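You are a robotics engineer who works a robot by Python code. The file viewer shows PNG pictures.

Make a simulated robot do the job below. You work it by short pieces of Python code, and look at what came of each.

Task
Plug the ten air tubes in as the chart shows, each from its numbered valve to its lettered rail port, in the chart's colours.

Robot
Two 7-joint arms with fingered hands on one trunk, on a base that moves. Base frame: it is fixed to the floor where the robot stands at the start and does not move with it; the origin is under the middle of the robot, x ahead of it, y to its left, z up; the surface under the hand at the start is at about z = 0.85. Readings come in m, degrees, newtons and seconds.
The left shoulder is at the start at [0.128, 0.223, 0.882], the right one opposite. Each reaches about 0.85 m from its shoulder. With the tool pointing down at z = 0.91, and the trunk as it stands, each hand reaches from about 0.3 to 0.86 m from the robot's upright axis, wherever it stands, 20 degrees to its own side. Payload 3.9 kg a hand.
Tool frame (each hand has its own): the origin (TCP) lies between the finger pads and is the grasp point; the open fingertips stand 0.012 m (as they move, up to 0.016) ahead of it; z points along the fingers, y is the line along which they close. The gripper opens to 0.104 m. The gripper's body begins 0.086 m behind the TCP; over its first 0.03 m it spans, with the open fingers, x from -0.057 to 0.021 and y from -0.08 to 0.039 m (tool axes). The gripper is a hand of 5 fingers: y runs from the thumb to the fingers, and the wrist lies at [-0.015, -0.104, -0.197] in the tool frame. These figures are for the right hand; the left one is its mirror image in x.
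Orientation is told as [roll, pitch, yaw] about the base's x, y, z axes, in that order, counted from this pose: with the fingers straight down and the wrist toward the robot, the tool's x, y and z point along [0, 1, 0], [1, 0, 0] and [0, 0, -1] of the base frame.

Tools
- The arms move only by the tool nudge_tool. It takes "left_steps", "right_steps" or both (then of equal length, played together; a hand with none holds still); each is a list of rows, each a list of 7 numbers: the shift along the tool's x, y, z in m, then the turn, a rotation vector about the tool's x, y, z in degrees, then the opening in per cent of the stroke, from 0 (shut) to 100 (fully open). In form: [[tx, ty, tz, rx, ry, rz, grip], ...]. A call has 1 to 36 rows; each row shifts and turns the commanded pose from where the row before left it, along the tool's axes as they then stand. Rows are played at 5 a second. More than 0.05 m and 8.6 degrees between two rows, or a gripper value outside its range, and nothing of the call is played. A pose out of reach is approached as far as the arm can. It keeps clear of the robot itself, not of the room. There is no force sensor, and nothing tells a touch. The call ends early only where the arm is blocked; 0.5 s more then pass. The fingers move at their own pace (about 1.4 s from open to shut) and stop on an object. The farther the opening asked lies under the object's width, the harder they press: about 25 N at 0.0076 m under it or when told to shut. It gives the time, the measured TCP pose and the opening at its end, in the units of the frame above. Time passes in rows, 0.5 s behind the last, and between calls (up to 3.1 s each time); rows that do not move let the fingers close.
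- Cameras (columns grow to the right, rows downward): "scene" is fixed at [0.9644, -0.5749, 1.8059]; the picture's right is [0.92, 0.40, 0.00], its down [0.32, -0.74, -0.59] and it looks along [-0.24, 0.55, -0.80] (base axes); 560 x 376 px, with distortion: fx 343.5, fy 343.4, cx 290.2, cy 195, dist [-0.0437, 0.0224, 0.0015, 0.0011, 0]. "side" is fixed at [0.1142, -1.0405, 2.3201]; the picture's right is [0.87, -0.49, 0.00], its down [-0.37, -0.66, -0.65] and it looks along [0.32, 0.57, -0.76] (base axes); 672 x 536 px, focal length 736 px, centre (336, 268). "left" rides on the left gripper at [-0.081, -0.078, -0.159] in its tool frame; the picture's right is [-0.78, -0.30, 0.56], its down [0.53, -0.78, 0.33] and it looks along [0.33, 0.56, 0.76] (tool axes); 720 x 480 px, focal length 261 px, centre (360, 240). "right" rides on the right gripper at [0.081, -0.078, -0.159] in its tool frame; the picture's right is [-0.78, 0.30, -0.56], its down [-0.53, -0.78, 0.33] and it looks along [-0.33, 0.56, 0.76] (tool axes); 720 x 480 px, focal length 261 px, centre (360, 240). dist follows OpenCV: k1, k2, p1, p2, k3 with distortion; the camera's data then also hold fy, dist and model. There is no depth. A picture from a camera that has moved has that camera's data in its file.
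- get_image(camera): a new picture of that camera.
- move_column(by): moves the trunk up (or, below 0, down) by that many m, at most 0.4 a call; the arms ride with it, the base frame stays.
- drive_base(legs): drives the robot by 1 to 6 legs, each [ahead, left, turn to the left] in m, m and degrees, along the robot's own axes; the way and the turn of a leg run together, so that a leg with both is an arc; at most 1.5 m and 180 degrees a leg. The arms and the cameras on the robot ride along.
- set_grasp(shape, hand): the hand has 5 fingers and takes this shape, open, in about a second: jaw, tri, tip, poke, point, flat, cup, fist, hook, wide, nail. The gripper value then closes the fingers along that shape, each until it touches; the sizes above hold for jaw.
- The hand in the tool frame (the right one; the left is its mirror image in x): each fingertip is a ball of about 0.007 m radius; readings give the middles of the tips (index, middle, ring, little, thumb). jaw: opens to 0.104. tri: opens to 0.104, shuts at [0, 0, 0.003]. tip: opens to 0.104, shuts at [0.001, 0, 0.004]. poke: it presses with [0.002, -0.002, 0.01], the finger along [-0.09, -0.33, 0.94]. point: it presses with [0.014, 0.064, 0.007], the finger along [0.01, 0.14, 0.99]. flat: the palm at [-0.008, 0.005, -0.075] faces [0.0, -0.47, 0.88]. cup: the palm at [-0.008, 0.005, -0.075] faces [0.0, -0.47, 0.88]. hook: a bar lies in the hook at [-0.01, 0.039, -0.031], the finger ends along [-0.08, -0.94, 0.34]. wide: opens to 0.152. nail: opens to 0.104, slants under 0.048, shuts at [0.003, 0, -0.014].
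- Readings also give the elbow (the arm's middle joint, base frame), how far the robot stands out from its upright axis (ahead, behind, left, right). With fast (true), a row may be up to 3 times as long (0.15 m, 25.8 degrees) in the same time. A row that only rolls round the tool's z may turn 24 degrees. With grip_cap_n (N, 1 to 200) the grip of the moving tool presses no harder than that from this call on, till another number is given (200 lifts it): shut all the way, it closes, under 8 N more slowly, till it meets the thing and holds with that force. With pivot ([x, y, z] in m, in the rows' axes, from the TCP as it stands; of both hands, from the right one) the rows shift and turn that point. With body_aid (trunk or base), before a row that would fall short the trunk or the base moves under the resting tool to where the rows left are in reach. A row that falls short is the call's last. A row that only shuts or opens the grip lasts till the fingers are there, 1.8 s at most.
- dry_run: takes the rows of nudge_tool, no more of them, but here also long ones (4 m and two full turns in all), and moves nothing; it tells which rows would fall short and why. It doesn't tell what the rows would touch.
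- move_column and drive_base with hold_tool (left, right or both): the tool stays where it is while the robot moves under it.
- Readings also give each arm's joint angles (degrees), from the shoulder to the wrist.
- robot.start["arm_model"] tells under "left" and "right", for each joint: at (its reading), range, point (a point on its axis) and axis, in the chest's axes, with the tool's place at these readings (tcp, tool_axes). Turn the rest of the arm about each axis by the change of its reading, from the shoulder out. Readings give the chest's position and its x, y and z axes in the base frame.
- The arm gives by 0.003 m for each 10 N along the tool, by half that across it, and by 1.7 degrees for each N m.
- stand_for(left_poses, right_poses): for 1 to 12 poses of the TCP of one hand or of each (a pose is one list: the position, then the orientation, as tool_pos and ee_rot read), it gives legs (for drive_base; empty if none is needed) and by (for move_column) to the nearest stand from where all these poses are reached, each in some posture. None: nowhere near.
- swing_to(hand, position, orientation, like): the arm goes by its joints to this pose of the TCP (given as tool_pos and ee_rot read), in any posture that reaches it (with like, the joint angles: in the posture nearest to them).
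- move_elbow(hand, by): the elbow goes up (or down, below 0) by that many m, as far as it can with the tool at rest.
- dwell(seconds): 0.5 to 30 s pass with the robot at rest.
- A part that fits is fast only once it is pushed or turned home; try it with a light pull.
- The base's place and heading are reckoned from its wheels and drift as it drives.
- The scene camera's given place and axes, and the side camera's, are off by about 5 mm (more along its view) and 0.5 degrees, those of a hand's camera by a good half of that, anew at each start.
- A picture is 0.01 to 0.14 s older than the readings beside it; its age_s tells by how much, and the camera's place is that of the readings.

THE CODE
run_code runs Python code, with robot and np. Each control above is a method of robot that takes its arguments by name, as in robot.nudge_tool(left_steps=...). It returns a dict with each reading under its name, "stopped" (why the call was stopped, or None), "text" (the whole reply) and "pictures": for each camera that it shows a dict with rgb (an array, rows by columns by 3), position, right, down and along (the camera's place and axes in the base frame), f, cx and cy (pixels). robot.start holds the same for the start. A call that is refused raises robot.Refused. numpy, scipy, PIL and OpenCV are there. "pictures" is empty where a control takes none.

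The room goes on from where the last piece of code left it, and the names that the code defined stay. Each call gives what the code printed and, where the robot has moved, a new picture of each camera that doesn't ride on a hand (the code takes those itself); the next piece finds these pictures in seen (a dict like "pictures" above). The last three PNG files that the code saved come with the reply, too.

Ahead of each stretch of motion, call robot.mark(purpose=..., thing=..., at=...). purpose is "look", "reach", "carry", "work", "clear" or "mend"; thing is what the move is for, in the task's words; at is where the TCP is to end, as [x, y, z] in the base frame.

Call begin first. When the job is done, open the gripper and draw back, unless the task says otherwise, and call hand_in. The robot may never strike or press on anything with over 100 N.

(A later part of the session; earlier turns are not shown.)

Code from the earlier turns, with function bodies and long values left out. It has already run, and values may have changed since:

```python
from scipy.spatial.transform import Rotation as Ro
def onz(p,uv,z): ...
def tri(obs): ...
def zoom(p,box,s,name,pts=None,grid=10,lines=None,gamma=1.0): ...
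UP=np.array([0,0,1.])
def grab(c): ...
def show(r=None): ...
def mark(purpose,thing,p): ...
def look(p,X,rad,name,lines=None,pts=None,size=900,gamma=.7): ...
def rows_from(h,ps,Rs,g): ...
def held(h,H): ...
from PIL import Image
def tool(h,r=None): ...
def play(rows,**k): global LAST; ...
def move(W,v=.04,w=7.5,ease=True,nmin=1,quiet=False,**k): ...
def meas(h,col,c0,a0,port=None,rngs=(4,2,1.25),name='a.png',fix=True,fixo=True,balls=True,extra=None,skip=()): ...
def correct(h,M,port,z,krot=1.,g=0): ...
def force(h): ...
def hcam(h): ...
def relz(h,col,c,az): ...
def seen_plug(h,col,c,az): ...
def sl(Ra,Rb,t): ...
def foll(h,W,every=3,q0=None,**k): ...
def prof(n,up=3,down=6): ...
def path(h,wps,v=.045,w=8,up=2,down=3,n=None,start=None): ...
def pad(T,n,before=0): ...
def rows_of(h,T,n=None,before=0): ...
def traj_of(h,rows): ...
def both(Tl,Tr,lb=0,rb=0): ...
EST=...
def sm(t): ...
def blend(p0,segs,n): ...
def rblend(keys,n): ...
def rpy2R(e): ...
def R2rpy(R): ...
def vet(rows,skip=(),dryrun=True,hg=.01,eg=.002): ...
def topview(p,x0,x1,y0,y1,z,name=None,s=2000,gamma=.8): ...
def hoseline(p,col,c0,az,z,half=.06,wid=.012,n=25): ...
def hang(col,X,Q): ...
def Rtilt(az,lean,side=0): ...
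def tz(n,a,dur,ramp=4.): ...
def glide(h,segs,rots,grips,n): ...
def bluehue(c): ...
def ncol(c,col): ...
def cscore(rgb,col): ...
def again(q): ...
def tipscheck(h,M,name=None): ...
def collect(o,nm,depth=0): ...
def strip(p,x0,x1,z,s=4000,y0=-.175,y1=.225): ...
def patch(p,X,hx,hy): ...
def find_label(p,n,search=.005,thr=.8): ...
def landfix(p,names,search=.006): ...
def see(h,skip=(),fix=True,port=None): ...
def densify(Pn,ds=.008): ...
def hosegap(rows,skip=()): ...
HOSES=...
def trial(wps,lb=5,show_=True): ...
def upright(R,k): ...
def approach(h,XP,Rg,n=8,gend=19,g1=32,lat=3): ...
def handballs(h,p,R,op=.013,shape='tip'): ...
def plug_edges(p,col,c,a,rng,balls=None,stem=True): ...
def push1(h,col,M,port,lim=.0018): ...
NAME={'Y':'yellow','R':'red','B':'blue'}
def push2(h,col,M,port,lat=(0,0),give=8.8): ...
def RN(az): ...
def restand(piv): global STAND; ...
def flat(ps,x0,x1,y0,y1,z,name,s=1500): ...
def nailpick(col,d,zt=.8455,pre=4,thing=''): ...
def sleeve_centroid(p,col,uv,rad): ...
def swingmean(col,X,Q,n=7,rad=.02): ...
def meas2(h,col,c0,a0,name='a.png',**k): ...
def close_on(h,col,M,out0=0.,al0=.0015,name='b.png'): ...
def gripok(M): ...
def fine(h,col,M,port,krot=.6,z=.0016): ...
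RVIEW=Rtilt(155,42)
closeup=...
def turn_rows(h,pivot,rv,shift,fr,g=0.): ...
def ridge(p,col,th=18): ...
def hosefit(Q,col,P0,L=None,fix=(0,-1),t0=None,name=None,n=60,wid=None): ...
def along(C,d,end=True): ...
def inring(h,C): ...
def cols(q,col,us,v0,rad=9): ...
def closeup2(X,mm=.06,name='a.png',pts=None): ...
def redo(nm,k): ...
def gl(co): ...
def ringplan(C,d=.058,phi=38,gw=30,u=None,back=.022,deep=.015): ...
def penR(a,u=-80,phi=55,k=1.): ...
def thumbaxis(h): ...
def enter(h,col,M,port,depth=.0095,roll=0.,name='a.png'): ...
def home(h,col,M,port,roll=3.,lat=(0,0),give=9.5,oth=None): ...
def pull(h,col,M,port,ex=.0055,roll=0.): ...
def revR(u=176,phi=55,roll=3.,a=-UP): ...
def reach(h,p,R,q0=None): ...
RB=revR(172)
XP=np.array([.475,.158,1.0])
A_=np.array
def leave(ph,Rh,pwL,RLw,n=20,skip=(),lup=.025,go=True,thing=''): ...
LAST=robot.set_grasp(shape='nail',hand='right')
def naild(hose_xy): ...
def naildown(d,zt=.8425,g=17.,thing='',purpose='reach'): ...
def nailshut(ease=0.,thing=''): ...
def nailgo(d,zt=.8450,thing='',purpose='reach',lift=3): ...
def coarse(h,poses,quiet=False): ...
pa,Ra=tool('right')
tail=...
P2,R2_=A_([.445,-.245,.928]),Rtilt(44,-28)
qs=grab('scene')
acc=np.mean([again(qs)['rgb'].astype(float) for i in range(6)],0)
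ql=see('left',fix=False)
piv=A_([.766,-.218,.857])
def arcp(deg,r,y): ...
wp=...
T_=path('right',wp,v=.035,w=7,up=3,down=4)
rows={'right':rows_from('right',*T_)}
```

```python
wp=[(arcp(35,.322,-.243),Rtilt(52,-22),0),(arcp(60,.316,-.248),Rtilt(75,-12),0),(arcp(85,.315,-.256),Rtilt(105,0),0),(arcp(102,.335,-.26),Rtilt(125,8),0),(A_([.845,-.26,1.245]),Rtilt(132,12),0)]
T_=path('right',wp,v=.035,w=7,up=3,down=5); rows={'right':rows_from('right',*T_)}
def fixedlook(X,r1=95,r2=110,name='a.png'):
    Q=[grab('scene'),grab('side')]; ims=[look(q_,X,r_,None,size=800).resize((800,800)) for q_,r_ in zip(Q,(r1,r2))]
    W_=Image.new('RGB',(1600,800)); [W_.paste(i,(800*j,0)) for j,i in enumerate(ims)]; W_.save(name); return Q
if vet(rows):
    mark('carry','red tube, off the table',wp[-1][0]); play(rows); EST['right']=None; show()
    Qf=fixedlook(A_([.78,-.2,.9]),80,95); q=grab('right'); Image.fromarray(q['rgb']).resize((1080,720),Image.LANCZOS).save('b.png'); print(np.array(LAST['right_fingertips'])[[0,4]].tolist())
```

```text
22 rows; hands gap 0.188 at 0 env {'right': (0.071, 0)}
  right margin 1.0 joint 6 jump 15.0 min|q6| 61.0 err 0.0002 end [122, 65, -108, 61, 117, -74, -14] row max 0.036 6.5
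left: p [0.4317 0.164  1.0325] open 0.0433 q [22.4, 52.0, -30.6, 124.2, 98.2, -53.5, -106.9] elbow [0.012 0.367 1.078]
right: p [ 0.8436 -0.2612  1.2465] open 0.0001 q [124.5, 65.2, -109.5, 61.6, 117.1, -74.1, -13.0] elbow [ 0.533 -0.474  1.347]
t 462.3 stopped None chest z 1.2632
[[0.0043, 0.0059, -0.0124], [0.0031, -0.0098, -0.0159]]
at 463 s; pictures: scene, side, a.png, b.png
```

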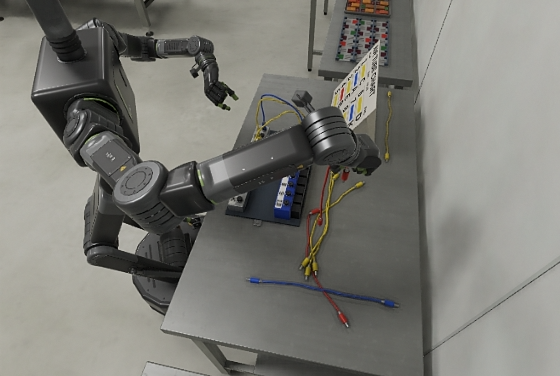

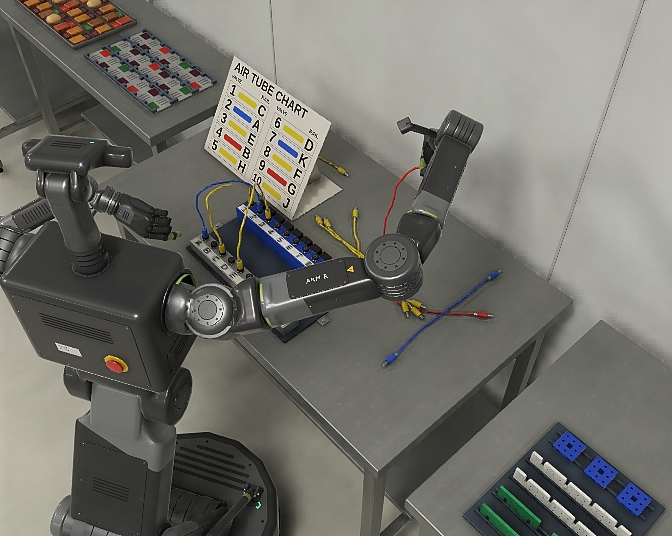

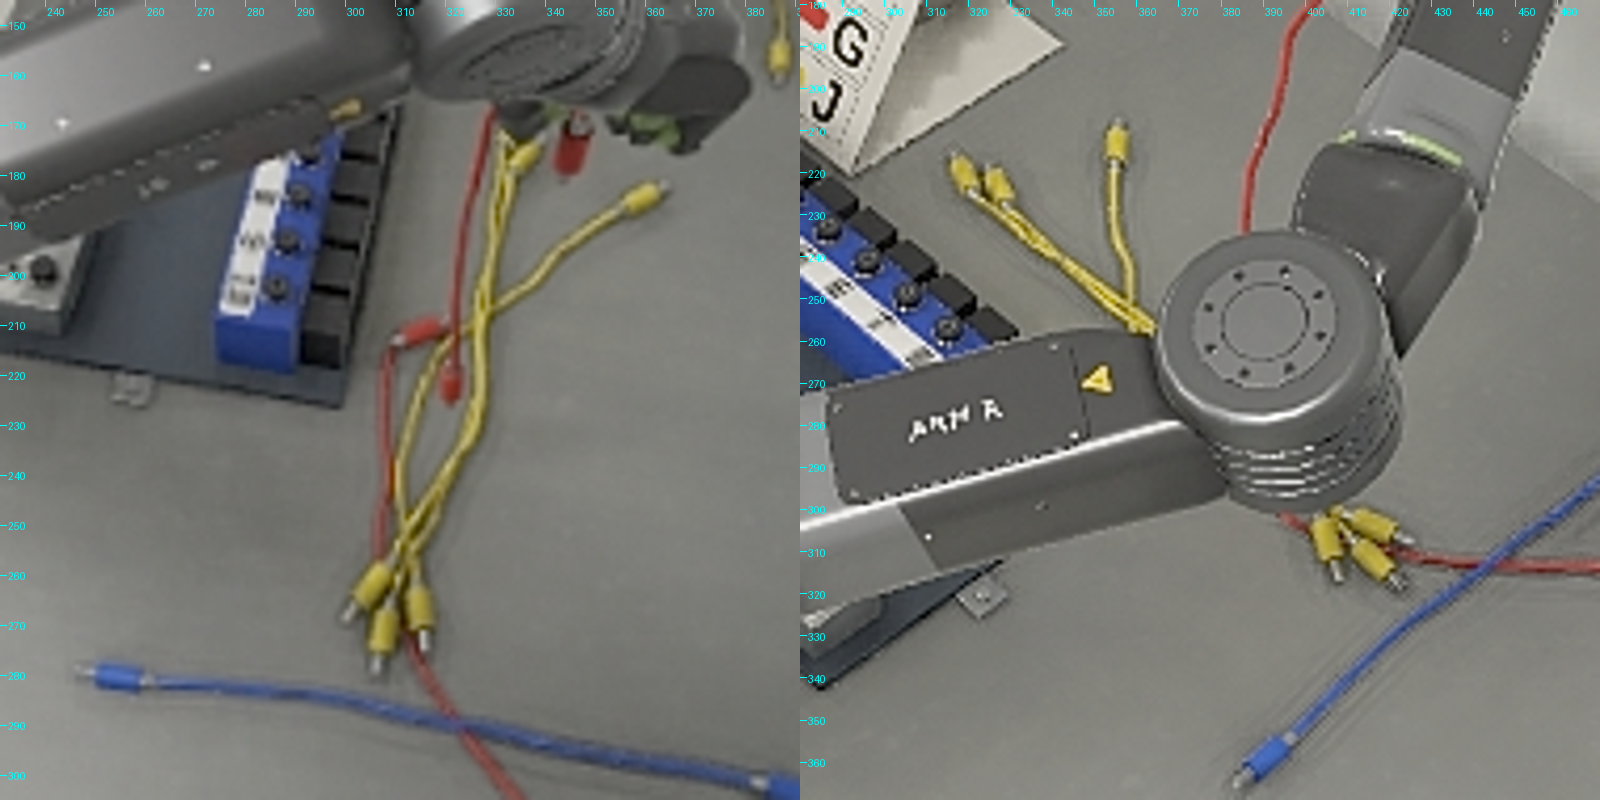

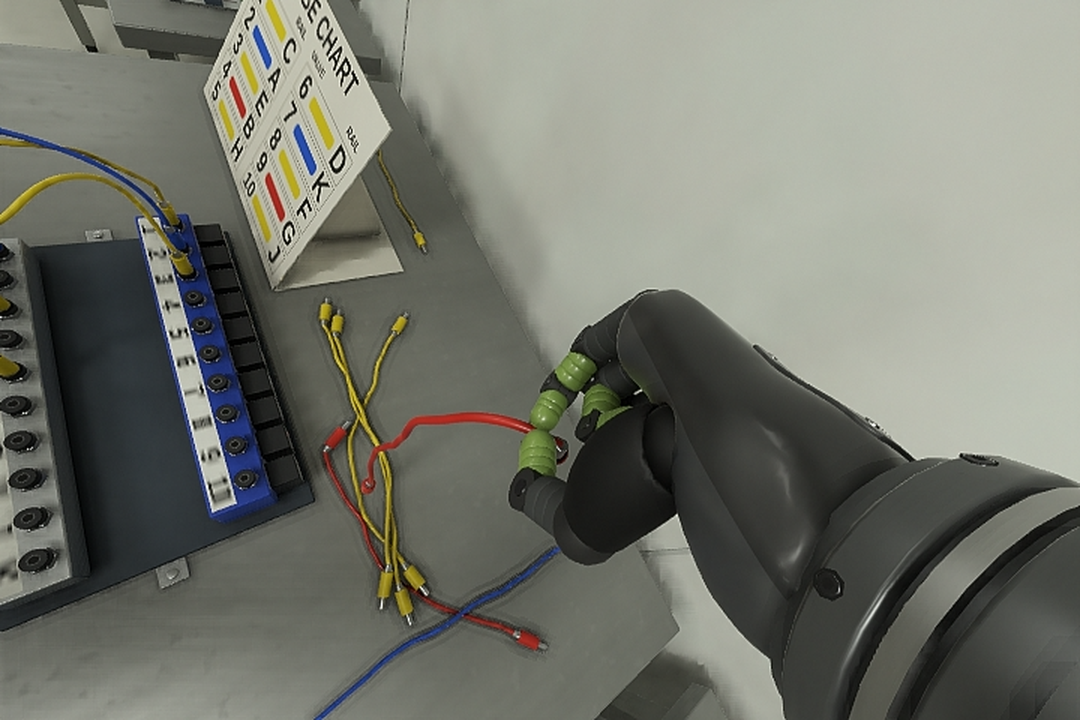

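```python
q=see('right',fix=True); qs=grab('scene')
X,res=tri([(q,sleeve_centroid(q,'R',A_([245.3,324]),7)),(qs,sleeve_centroid(qs,'R',A_([321,222.]),4))]); pa,Ra=tool('right'); print(X.round(3),res.round(1),'off',(X-pa).round(3),q['n'],q['shift'].round(1))
off=Ro.from_rotvec([0,0,np.radians(8)]).as_matrix()@(X-pa); HOLD=XP-off; print(HOLD)
wp=[(A_([.80,-.235,1.30]),Rtilt(135,15),0),(A_([.64,-.14,1.325]),Rtilt(140,15),0),(A_([HOLD[0]+.008,-.02,HOLD[2]+.005]),Rtilt(140,15),0),(HOLD,Rtilt(140,15),0)]
T_=path('right',wp,v=.03,w=7,up=6,down=7); rows={'right':rows_from('right',*T_)}; ok=vet(rows)
PP=T_[0]+off; print([round(float(min(np.linalg.norm(H[:,None]-(p_+np.outer(np.linspace(-.025,.2,12),UP))[None],axis=2).min() for H in HOSES.values())),3) for p_ in PP]); print(PP[:,2].round(3))
```

```text
[ 0.805 -0.204  0.927] [-1.5  1.1  3.8 -0.4] off [-0.039  0.058 -0.32 ] 19 [1.8 1.2 0.1]
[0.5219 0.1063 1.3201]
25 rows; hands gap 0.221 at 24 env {'right': (0.36, 0)}
  right margin 27.0 joint 1 jump 6.0 min|q6| 59.0 err 0.0001 end [137, 30, -104, 100, 111, -59, 56] row max 0.032 1.3
[0.341, 0.337, 0.33, 0.32, 0.306, 0.287, 0.265, 0.241, 0.215, 0.189, 0.164, 0.139, 0.113, 0.09, 0.071, 0.061, 0.056, 0.056, 0.067, 0.06, 0.054, 0.053, 0.054, 0.056, 0.057]
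[0.93  0.937 0.949 0.963 0.977 0.984 0.99  0.996 1.    1.003 1.004 1.005 1.005 1.005 1.005 1.005 1.005 1.005 1.004 1.003 1.002 1.001 1.001 1.    1.   ]
at 468 s; pictures: scene, side
```

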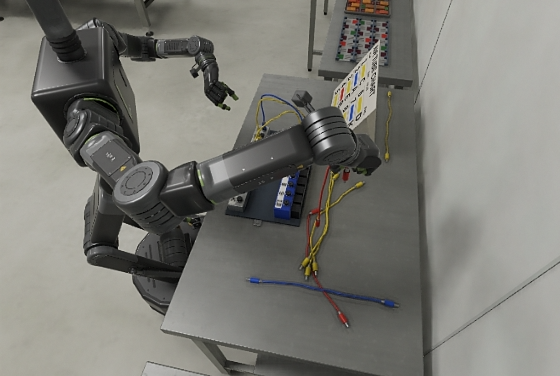

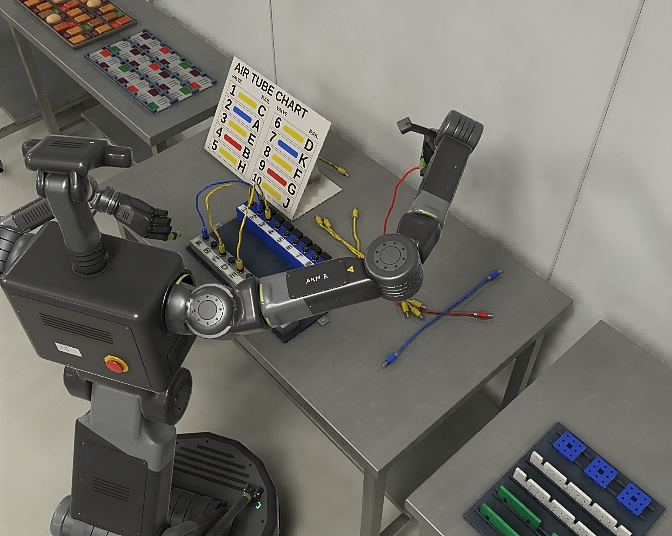

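```python
mark('carry','red tube, plug to the left hand',HOLD); play(rows); EST['right']=None; show()
Q=closeup2(XP,mm=.08); X,e=swingmean('R',XP,Q,rad=.035); print([(q_['n'],q_['shift'].round(1)) for q_ in Q])
```

```text
left: p [0.4312 0.1653 1.0317] open 0.0433 q [22.3, 52.0, -30.6, 124.2, 98.2, -53.5, -106.9] elbow [0.012 0.367 1.078]
right: p [0.5206 0.1075 1.3206] open 0.0001 q [136.1, 30.7, -103.0, 101.2, 110.0, -60.0, 56.9] elbow [ 0.528 -0.313  1.471]
t 474.1 stopped None chest z 1.2645
rest [0.4692 0.1539 1.0012] res [ 0.   0.6 -0.3  1.1] swing mm [[2.0, 7.3], [5.2, 9.3]] [7, 7]
[(6, array([ 0.2, -0.4,  0.3])), (18, array([-0.2, -0.1,  1.4]))]
at 479 s; pictures: scene, side, a.png
```

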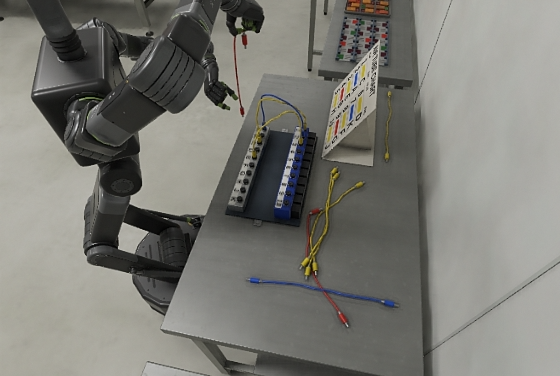

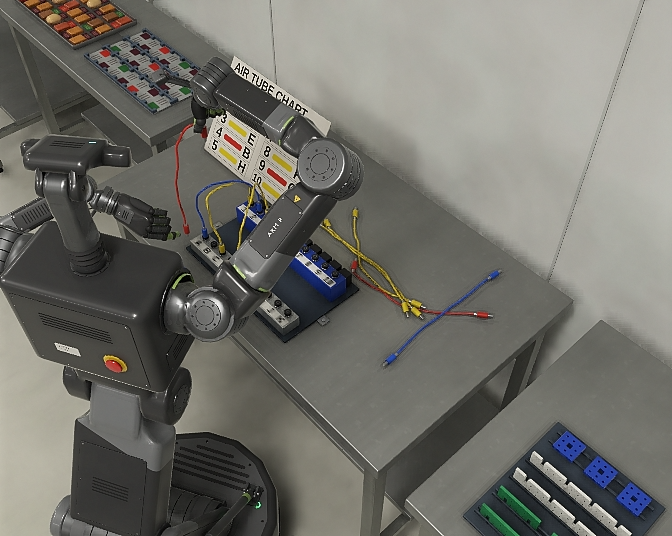

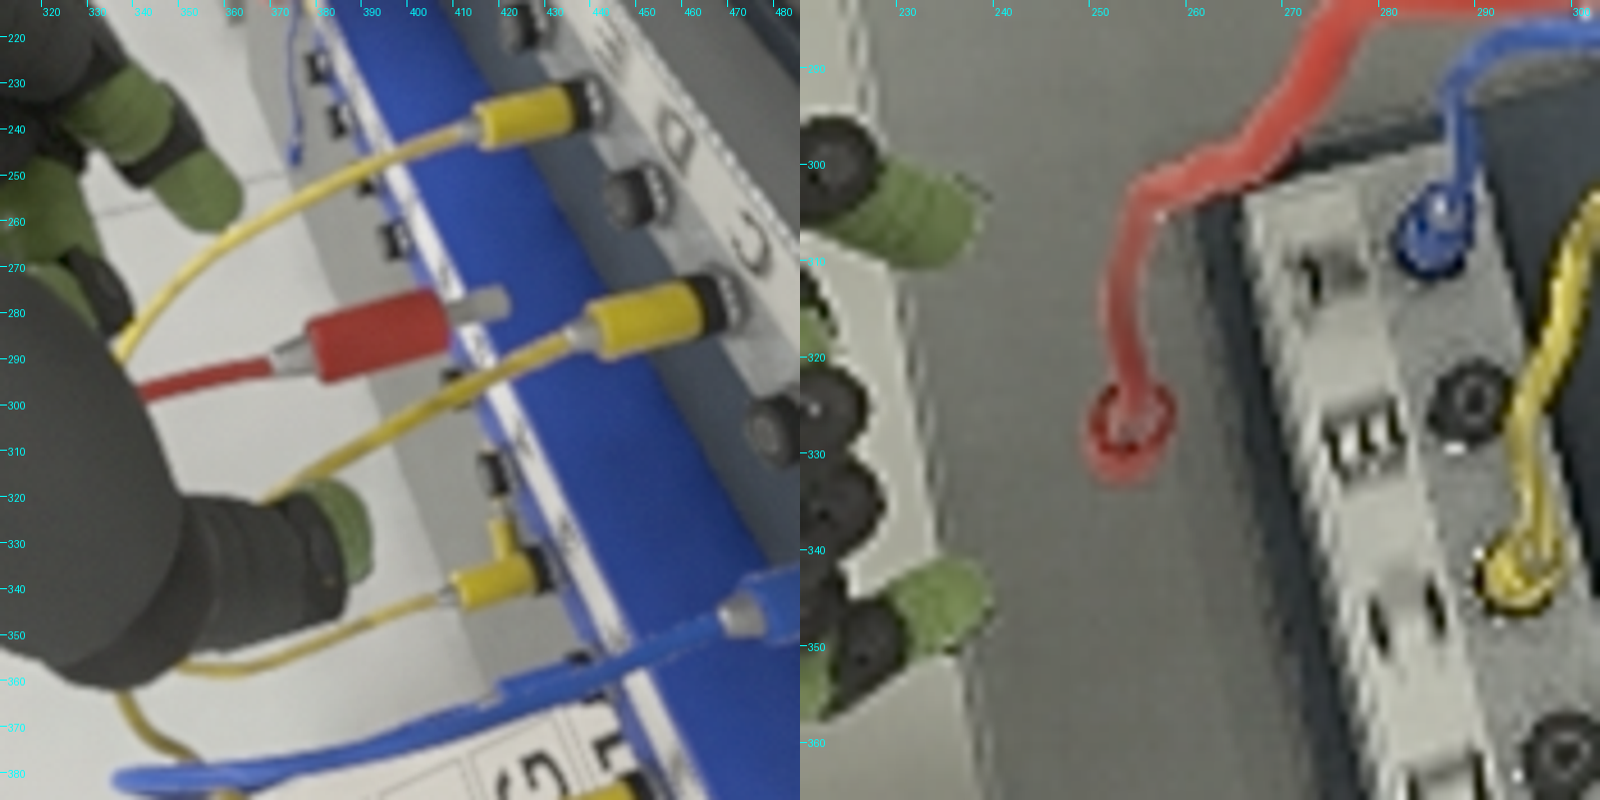

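```python
see('left',fix=True); pe,rows=approach('left',X,RB,n=8,gend=19,g1=36)
if vet(rows):
    mark('reach','red tube, rail plug',pe); play(rows); M=meas2('left','R',X,-UP); r_=tipscheck('left',M,'c.png')
```

```text
8 rows; hands gap 0.222 at 1 env {'left': (0.084, 5)}
  left margin 20.0 joint 4 jump 2.0 min|q6| 54.0 err 0.0002 end [25, 45, -36, 117, 94, -54, -109] row max 0.012 0.0
fit [0.4683 0.1545 1.0019] [-0.01  -0.021 -1.   ] [[68, 51, 0], [15, 0, 2]] [[-0.17, -0.21, None], [-0.12, None, 1.07]]
left in hand: c [-1.6 -2.4  1.9] a [-0.821 -0.027  0.57 ] phi 55.2 | outward -2.3 along 0.4
cams [(9, [-0.2, -1.4, 0.6]), (19, [-0.4, 0.1, 1.6])] open 0.0208
fit [0.47   0.1536 1.0015] [-0.013 -0.016 -1.   ] [[67, 51, 0], [15, 0, 3]] [[-0.17, -0.13, None], [-0.34, None, 0.54]]
moved [ 1.7 -0.9 -0.4]
left in hand: c [-1.3 -2.1  2.7] a [-0.822 -0.03   0.568] phi 55.3 | outward -1.5 along 0.6
tip [-0.4 18.5  3.5] 6.89 [29, 15]
tip [  0.4 -17.6   3.7] 7.9 [20, 10]
plug outward of index, thumb [-1.1 -1.8] along [0.9 0.4] y -3.8
at 486 s; pictures: scene, side, a.png, c.png
```

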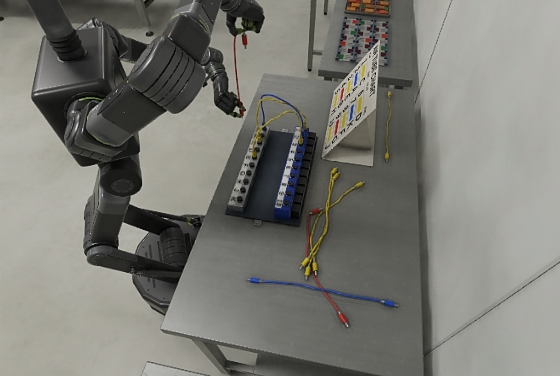

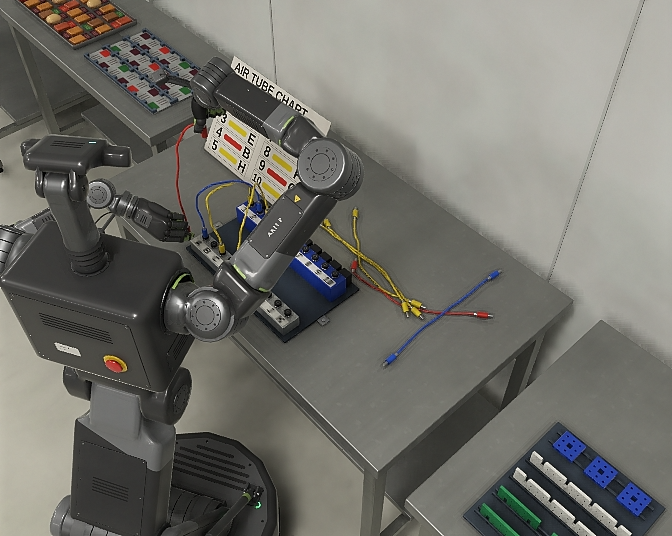

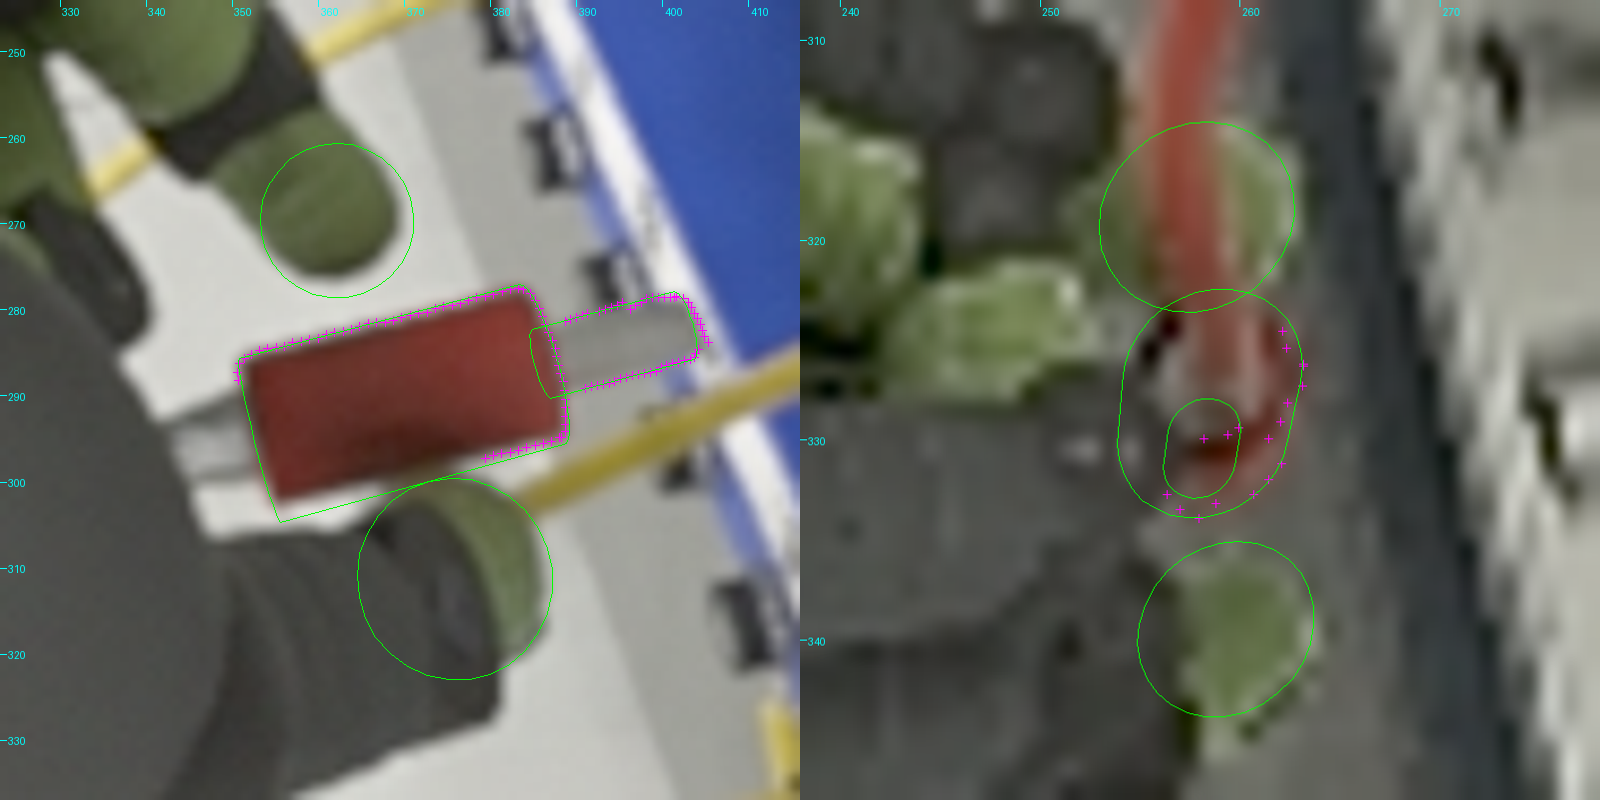

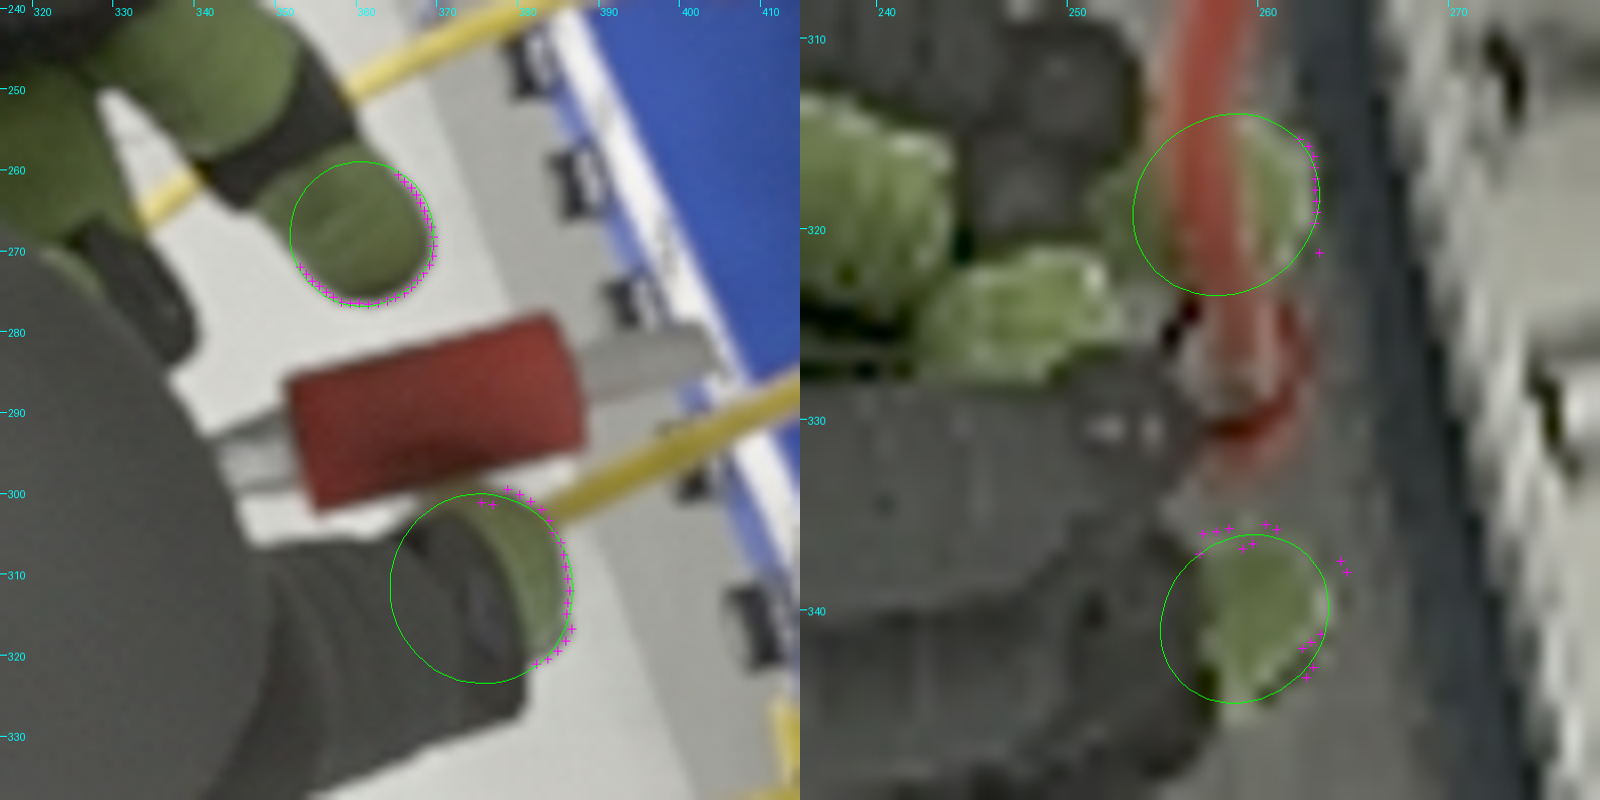

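```python
M=close_on('left','R',M,out0=.0002,al0=.001); print(gripok(M),np.array(LAST['left_fingertips'])[[0,4]].tolist()); r_=tipscheck('left',M,'c.png')
```

```text
shift [-1.4  2.   0.3]
fit [0.4686 0.1536 1.002 ] [-0.02   0.026 -0.999] [[65, 50, 0], [11, 0, 0]] [[-0.1, -0.21, None], [0.11, None, None]]
left in hand: c [-0.   0.6  4.1] a [-0.829 -0.073  0.554] phi 56.3 | outward 0.4 along 0.2
cams [(9, [-0.0, -1.8, -0.3]), (19, [-0.4, 0.0, 1.4])] open 0.0096
plug moved [-0.6 -0.4  0.3]
True [[-0.0004, 0.0114, 0.0043], [-0.0003, -0.0119, 0.0027]]
tip [ 0.  16.2  4.8] 6.89 [21, 19]
tip [ 2.4 -9.9  6.4] 7.9 [15, 8]
plug outward of index, thumb [-0.6 -3.3] along [ 0.8 -0.1] y -3.4
at 488 s; pictures: scene, side, b.png, c.png
```

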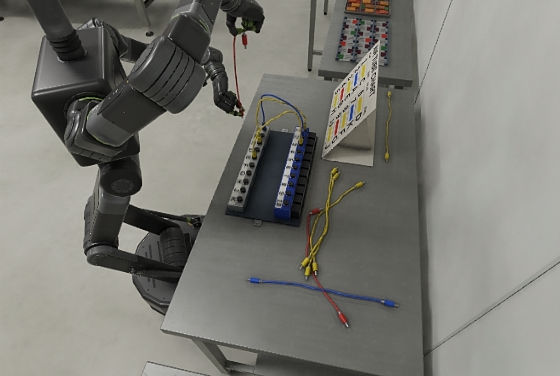

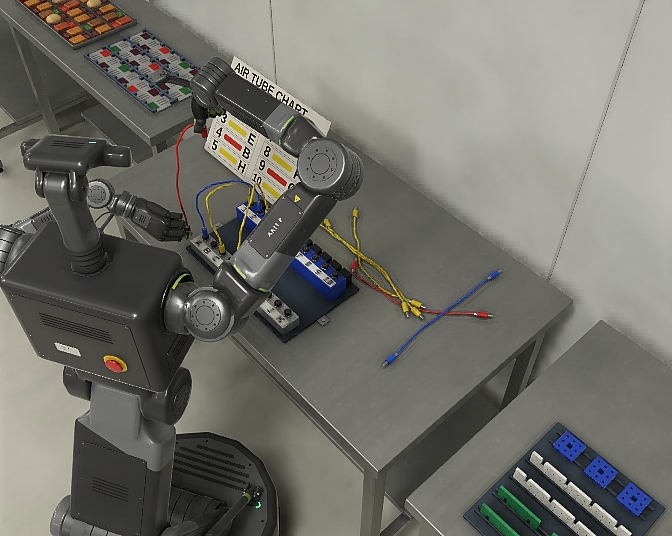

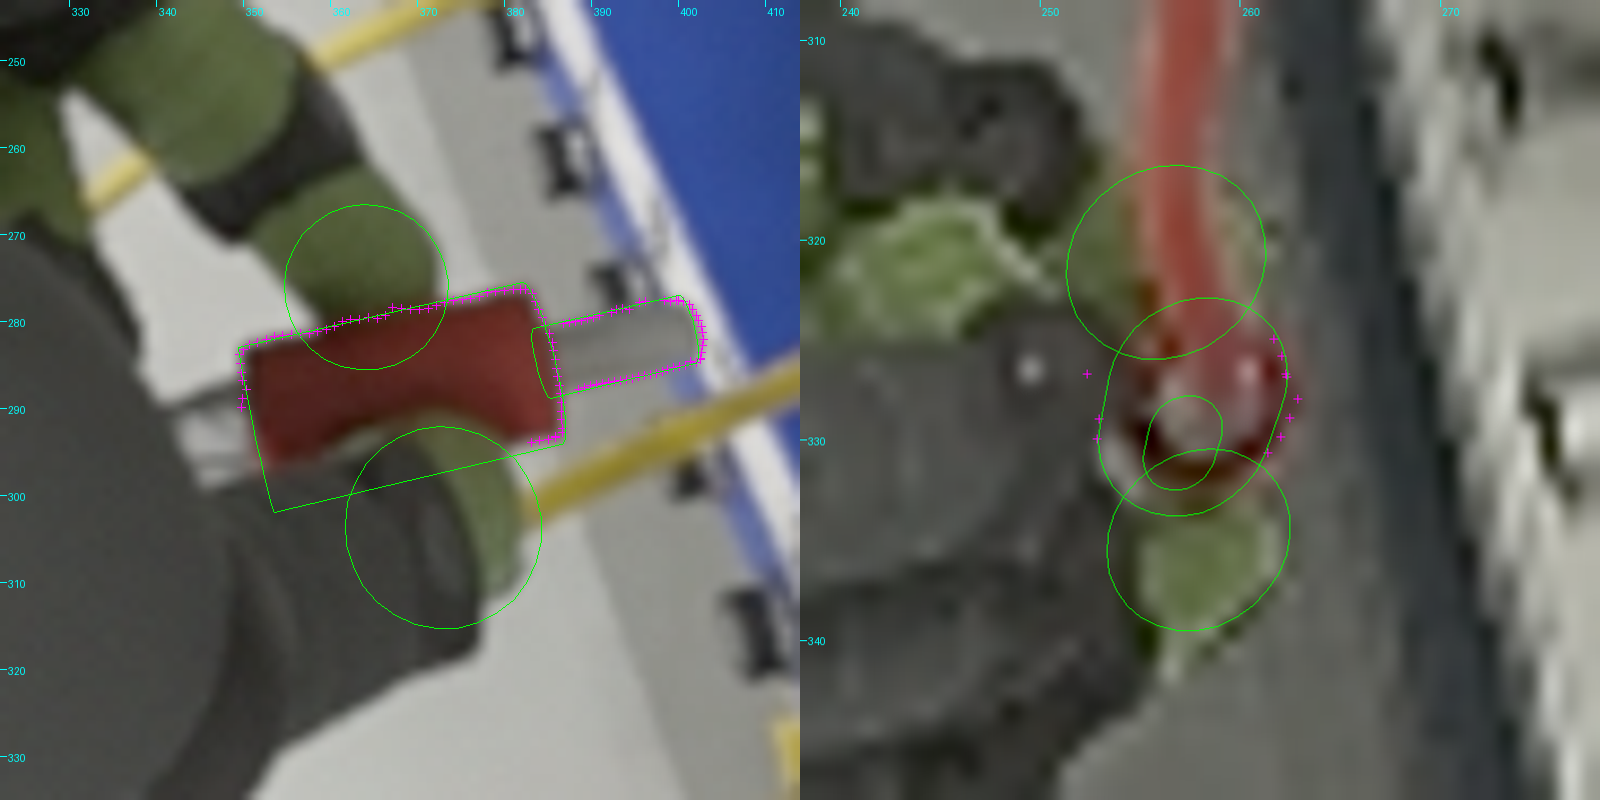

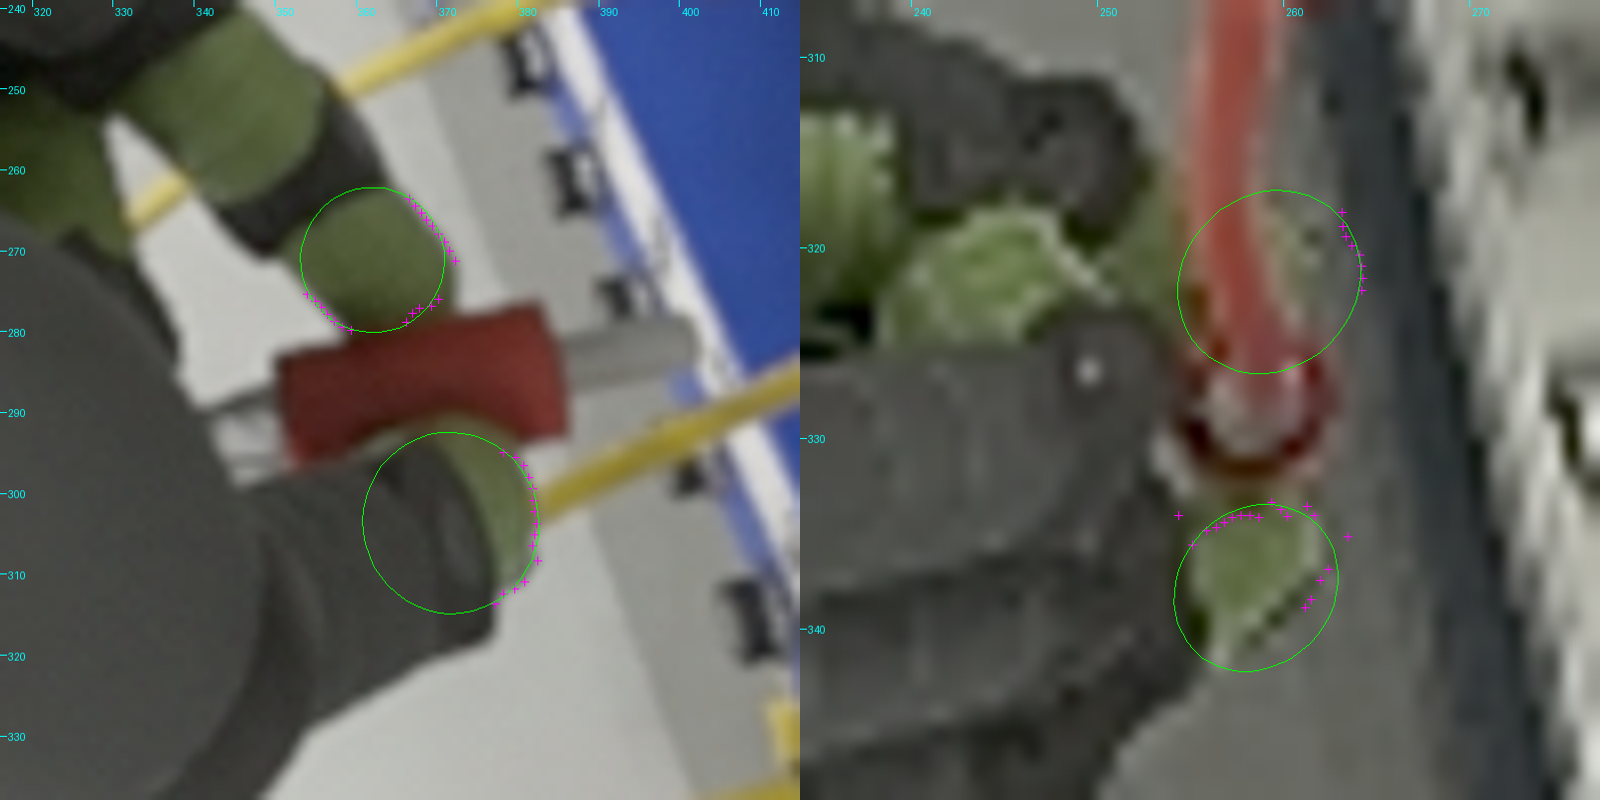

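```python
def torail(M,port,pv,Rv=None,n=12,z=.004,low=True,go=True,col='R',u=None,Lmax=.335):
    h='left'; pe,Re,_=correct(h,M,port,z,krot=1.); pa,Ra=tool(h); pr,Rr=tool('right'); Rv=RVIEW if Rv is None else Rv
    d=pe-pa; hi=.010
    rows={h:glide(h,[(np.r_[d[:2],0],1,n-3,4),(UP*(d[2]+hi),0,n-5,3),(-UP*hi,n-5,5,2.5)],[(Re,0,n-3,3)],[(n,0)],n),
          'right':glide('right',[(UP*(pv[2]-pr[2]),0,n-2,4),(np.r_[(pv-pr)[:2],0],1,n-1,4)],[(Rv,0,n,4)],[(n,0)],n)}
    ok=vet(rows,eg=.001); hg=hosegap(rows); TL,TR=traj_of(h,rows[h]),traj_of('right',rows['right'])
    dd=np.linalg.norm(TL[0]+UP*.02-TR[0]-UP*.01,axis=1); print('span',dd.max().round(3),dd[-1].round(3))
    if ok and go and dd.max()<Lmax:
        mark('carry',f'{NAME[col]} tube to port {port}',pe); play(rows); EST['right']=None; EST[h]=(pe,Re)
        return meas(h,col,*held(h,M['H']),port=port,rngs=(6,3,2,1.25))
    return M
M=torail(M,'B',A_([.715,.062,1.145]),go=False)
```

```text
12 rows; hands gap 0.203 at 6 env {'left': (0.006, 11), 'right': (0.183, 9)}
  left margin 26.0 joint 4 jump 4.0 min|q6| 52.0 err 0.0002 end [28, 33, -39, 96, 95, -54, -124] row max 0.017 0.3
  right margin 26.0 joint 5 jump 11.0 min|q6| 47.0 err 0.0001 end [92, 39, -90, 61, 138, -63, -10] row max 0.041 3.8
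  hoses {'left': (0.003, 9, '1'), 'right': (0.081, 8, '3')}
span 0.313 0.288
at 488 s; pictures: scene, side
```

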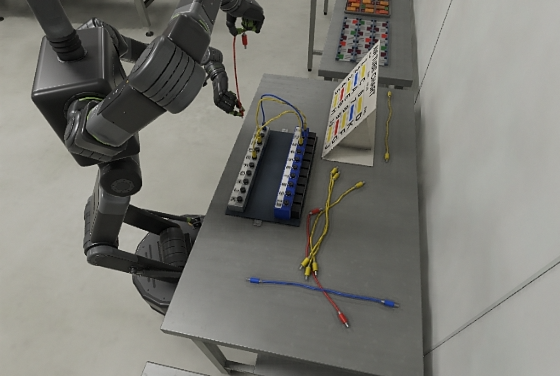

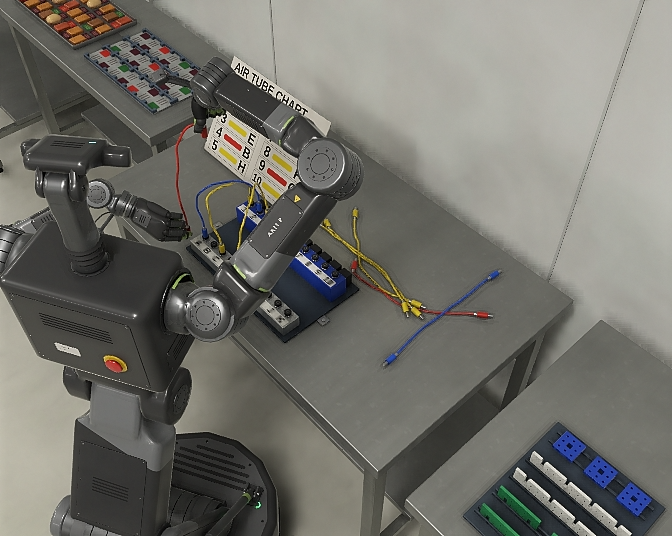

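```python
M=torail(M,'B',A_([.712,.064,1.143]),n=13); closeup(M,'B')
```

```text
13 rows; hands gap 0.202 at 7 env {'left': (0.006, 12), 'right': (0.18, 10)}
  left margin 26.0 joint 4 jump 3.0 min|q6| 53.0 err 0.0001 end [28, 33, -39, 96, 95, -54, -124] row max 0.016 0.3
  right margin 26.0 joint 5 jump 10.0 min|q6| 47.0 err 0.0002 end [92, 39, -90, 62, 138, -63, -9] row max 0.035 3.4
  hoses {'left': (0.003, 10, '1'), 'right': (0.079, 8, '3')}
span 0.313 0.284
fit [0.5387 0.1564 0.9312] [-0.001  0.    -1.   ] [[49, 53, 0], [22, 5, 8]] [[-0.21, 0.17, None], [0.06, 0.22, -0.04]]
left in hand: c [0.  1.1 4.9] a [-0.83  -0.074  0.552] phi 56.4 | outward 1.1 along 0.6
tip - port [ 1.5 -1.8  3.6] tilt 0.0 cams [(6, [-0.6, -2.0, 0.1]), (13, [0.4, 1.1, 2.2])] open 0.0096
at 493 s; pictures: scene, side, a.png, b.png
```

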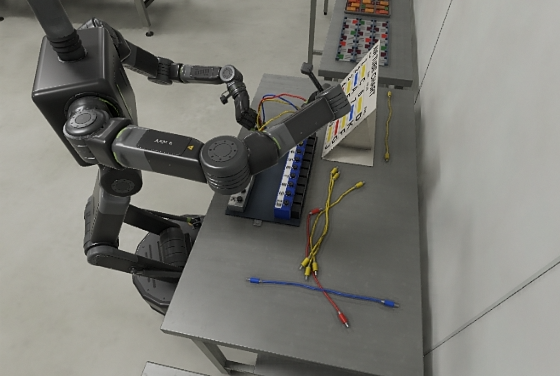

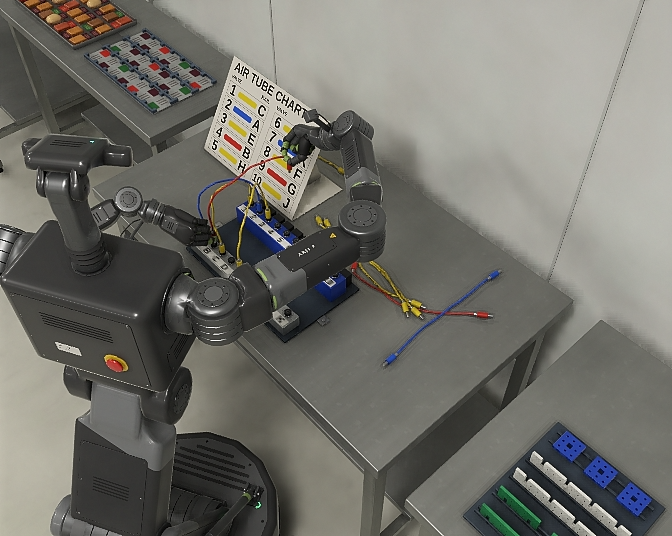

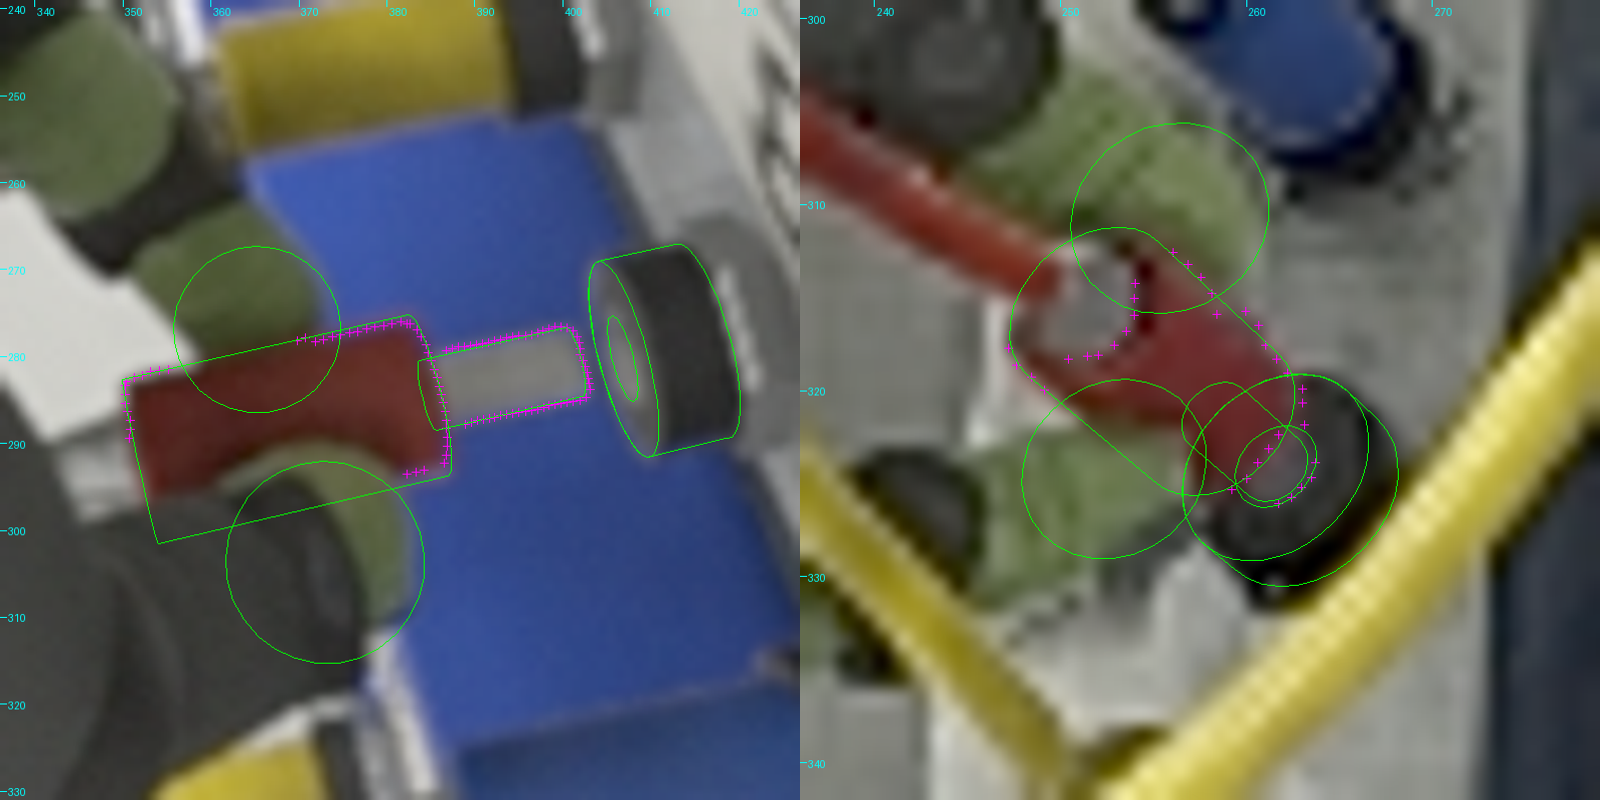

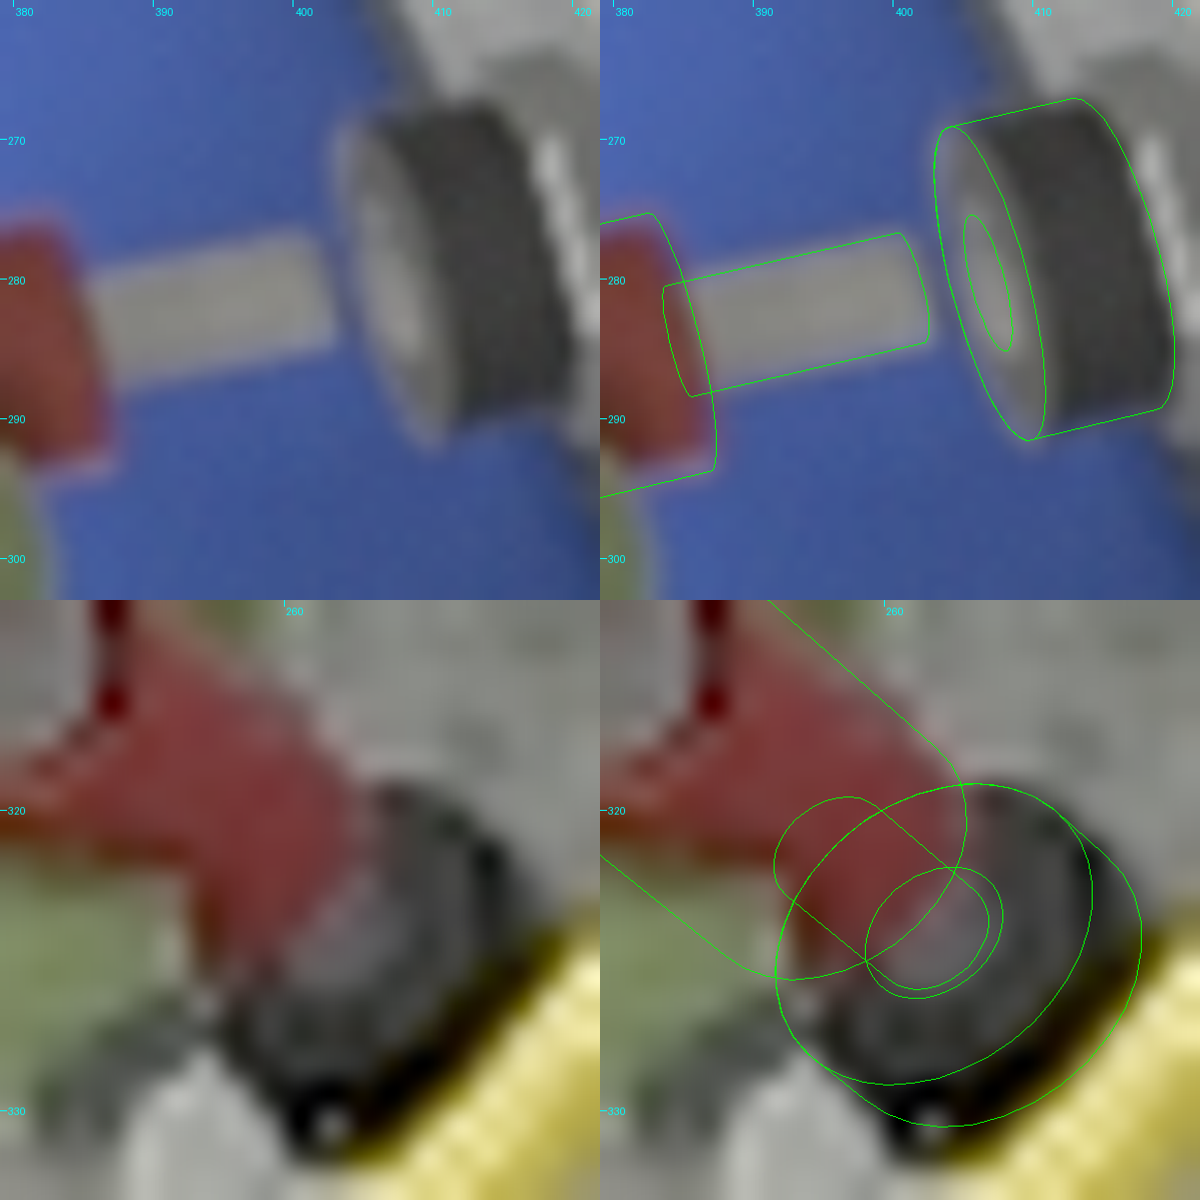

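```python
def fine(h,col,M,port,krot=.6,z=.0012):
    pe,Re,_=correct(h,M,port,z,krot=krot); move({h:[(pe,Re,0)]},nmin=2,quiet=True,grip_cap_n=25)
    return meas(h,col,*held(h,M['H']),port=port,name='a.png')
M=fine('left','R',M,'B',krot=0); closeup(M,'B')
```

```text
fit [0.5372 0.1578 0.9302] [ 0.041 -0.017 -0.999] [[43, 50, 0], [27, 2, 8]] [[-0.1, 0.16, None], [-0.11, 0.51, -0.0]]
left in hand: c [1.1 1.5 5.7] a [-0.806 -0.062  0.589] phi 53.8 | outward 2.3 along 0.2
tip - port [ 1.2 -0.7  2.6] tilt 2.5 cams [(5, [-0.4, -1.8, 0.3]), (13, [0.4, 1.0, 2.1])] open 0.0074
at 496 s; pictures: scene, side, a.png, b.png
```

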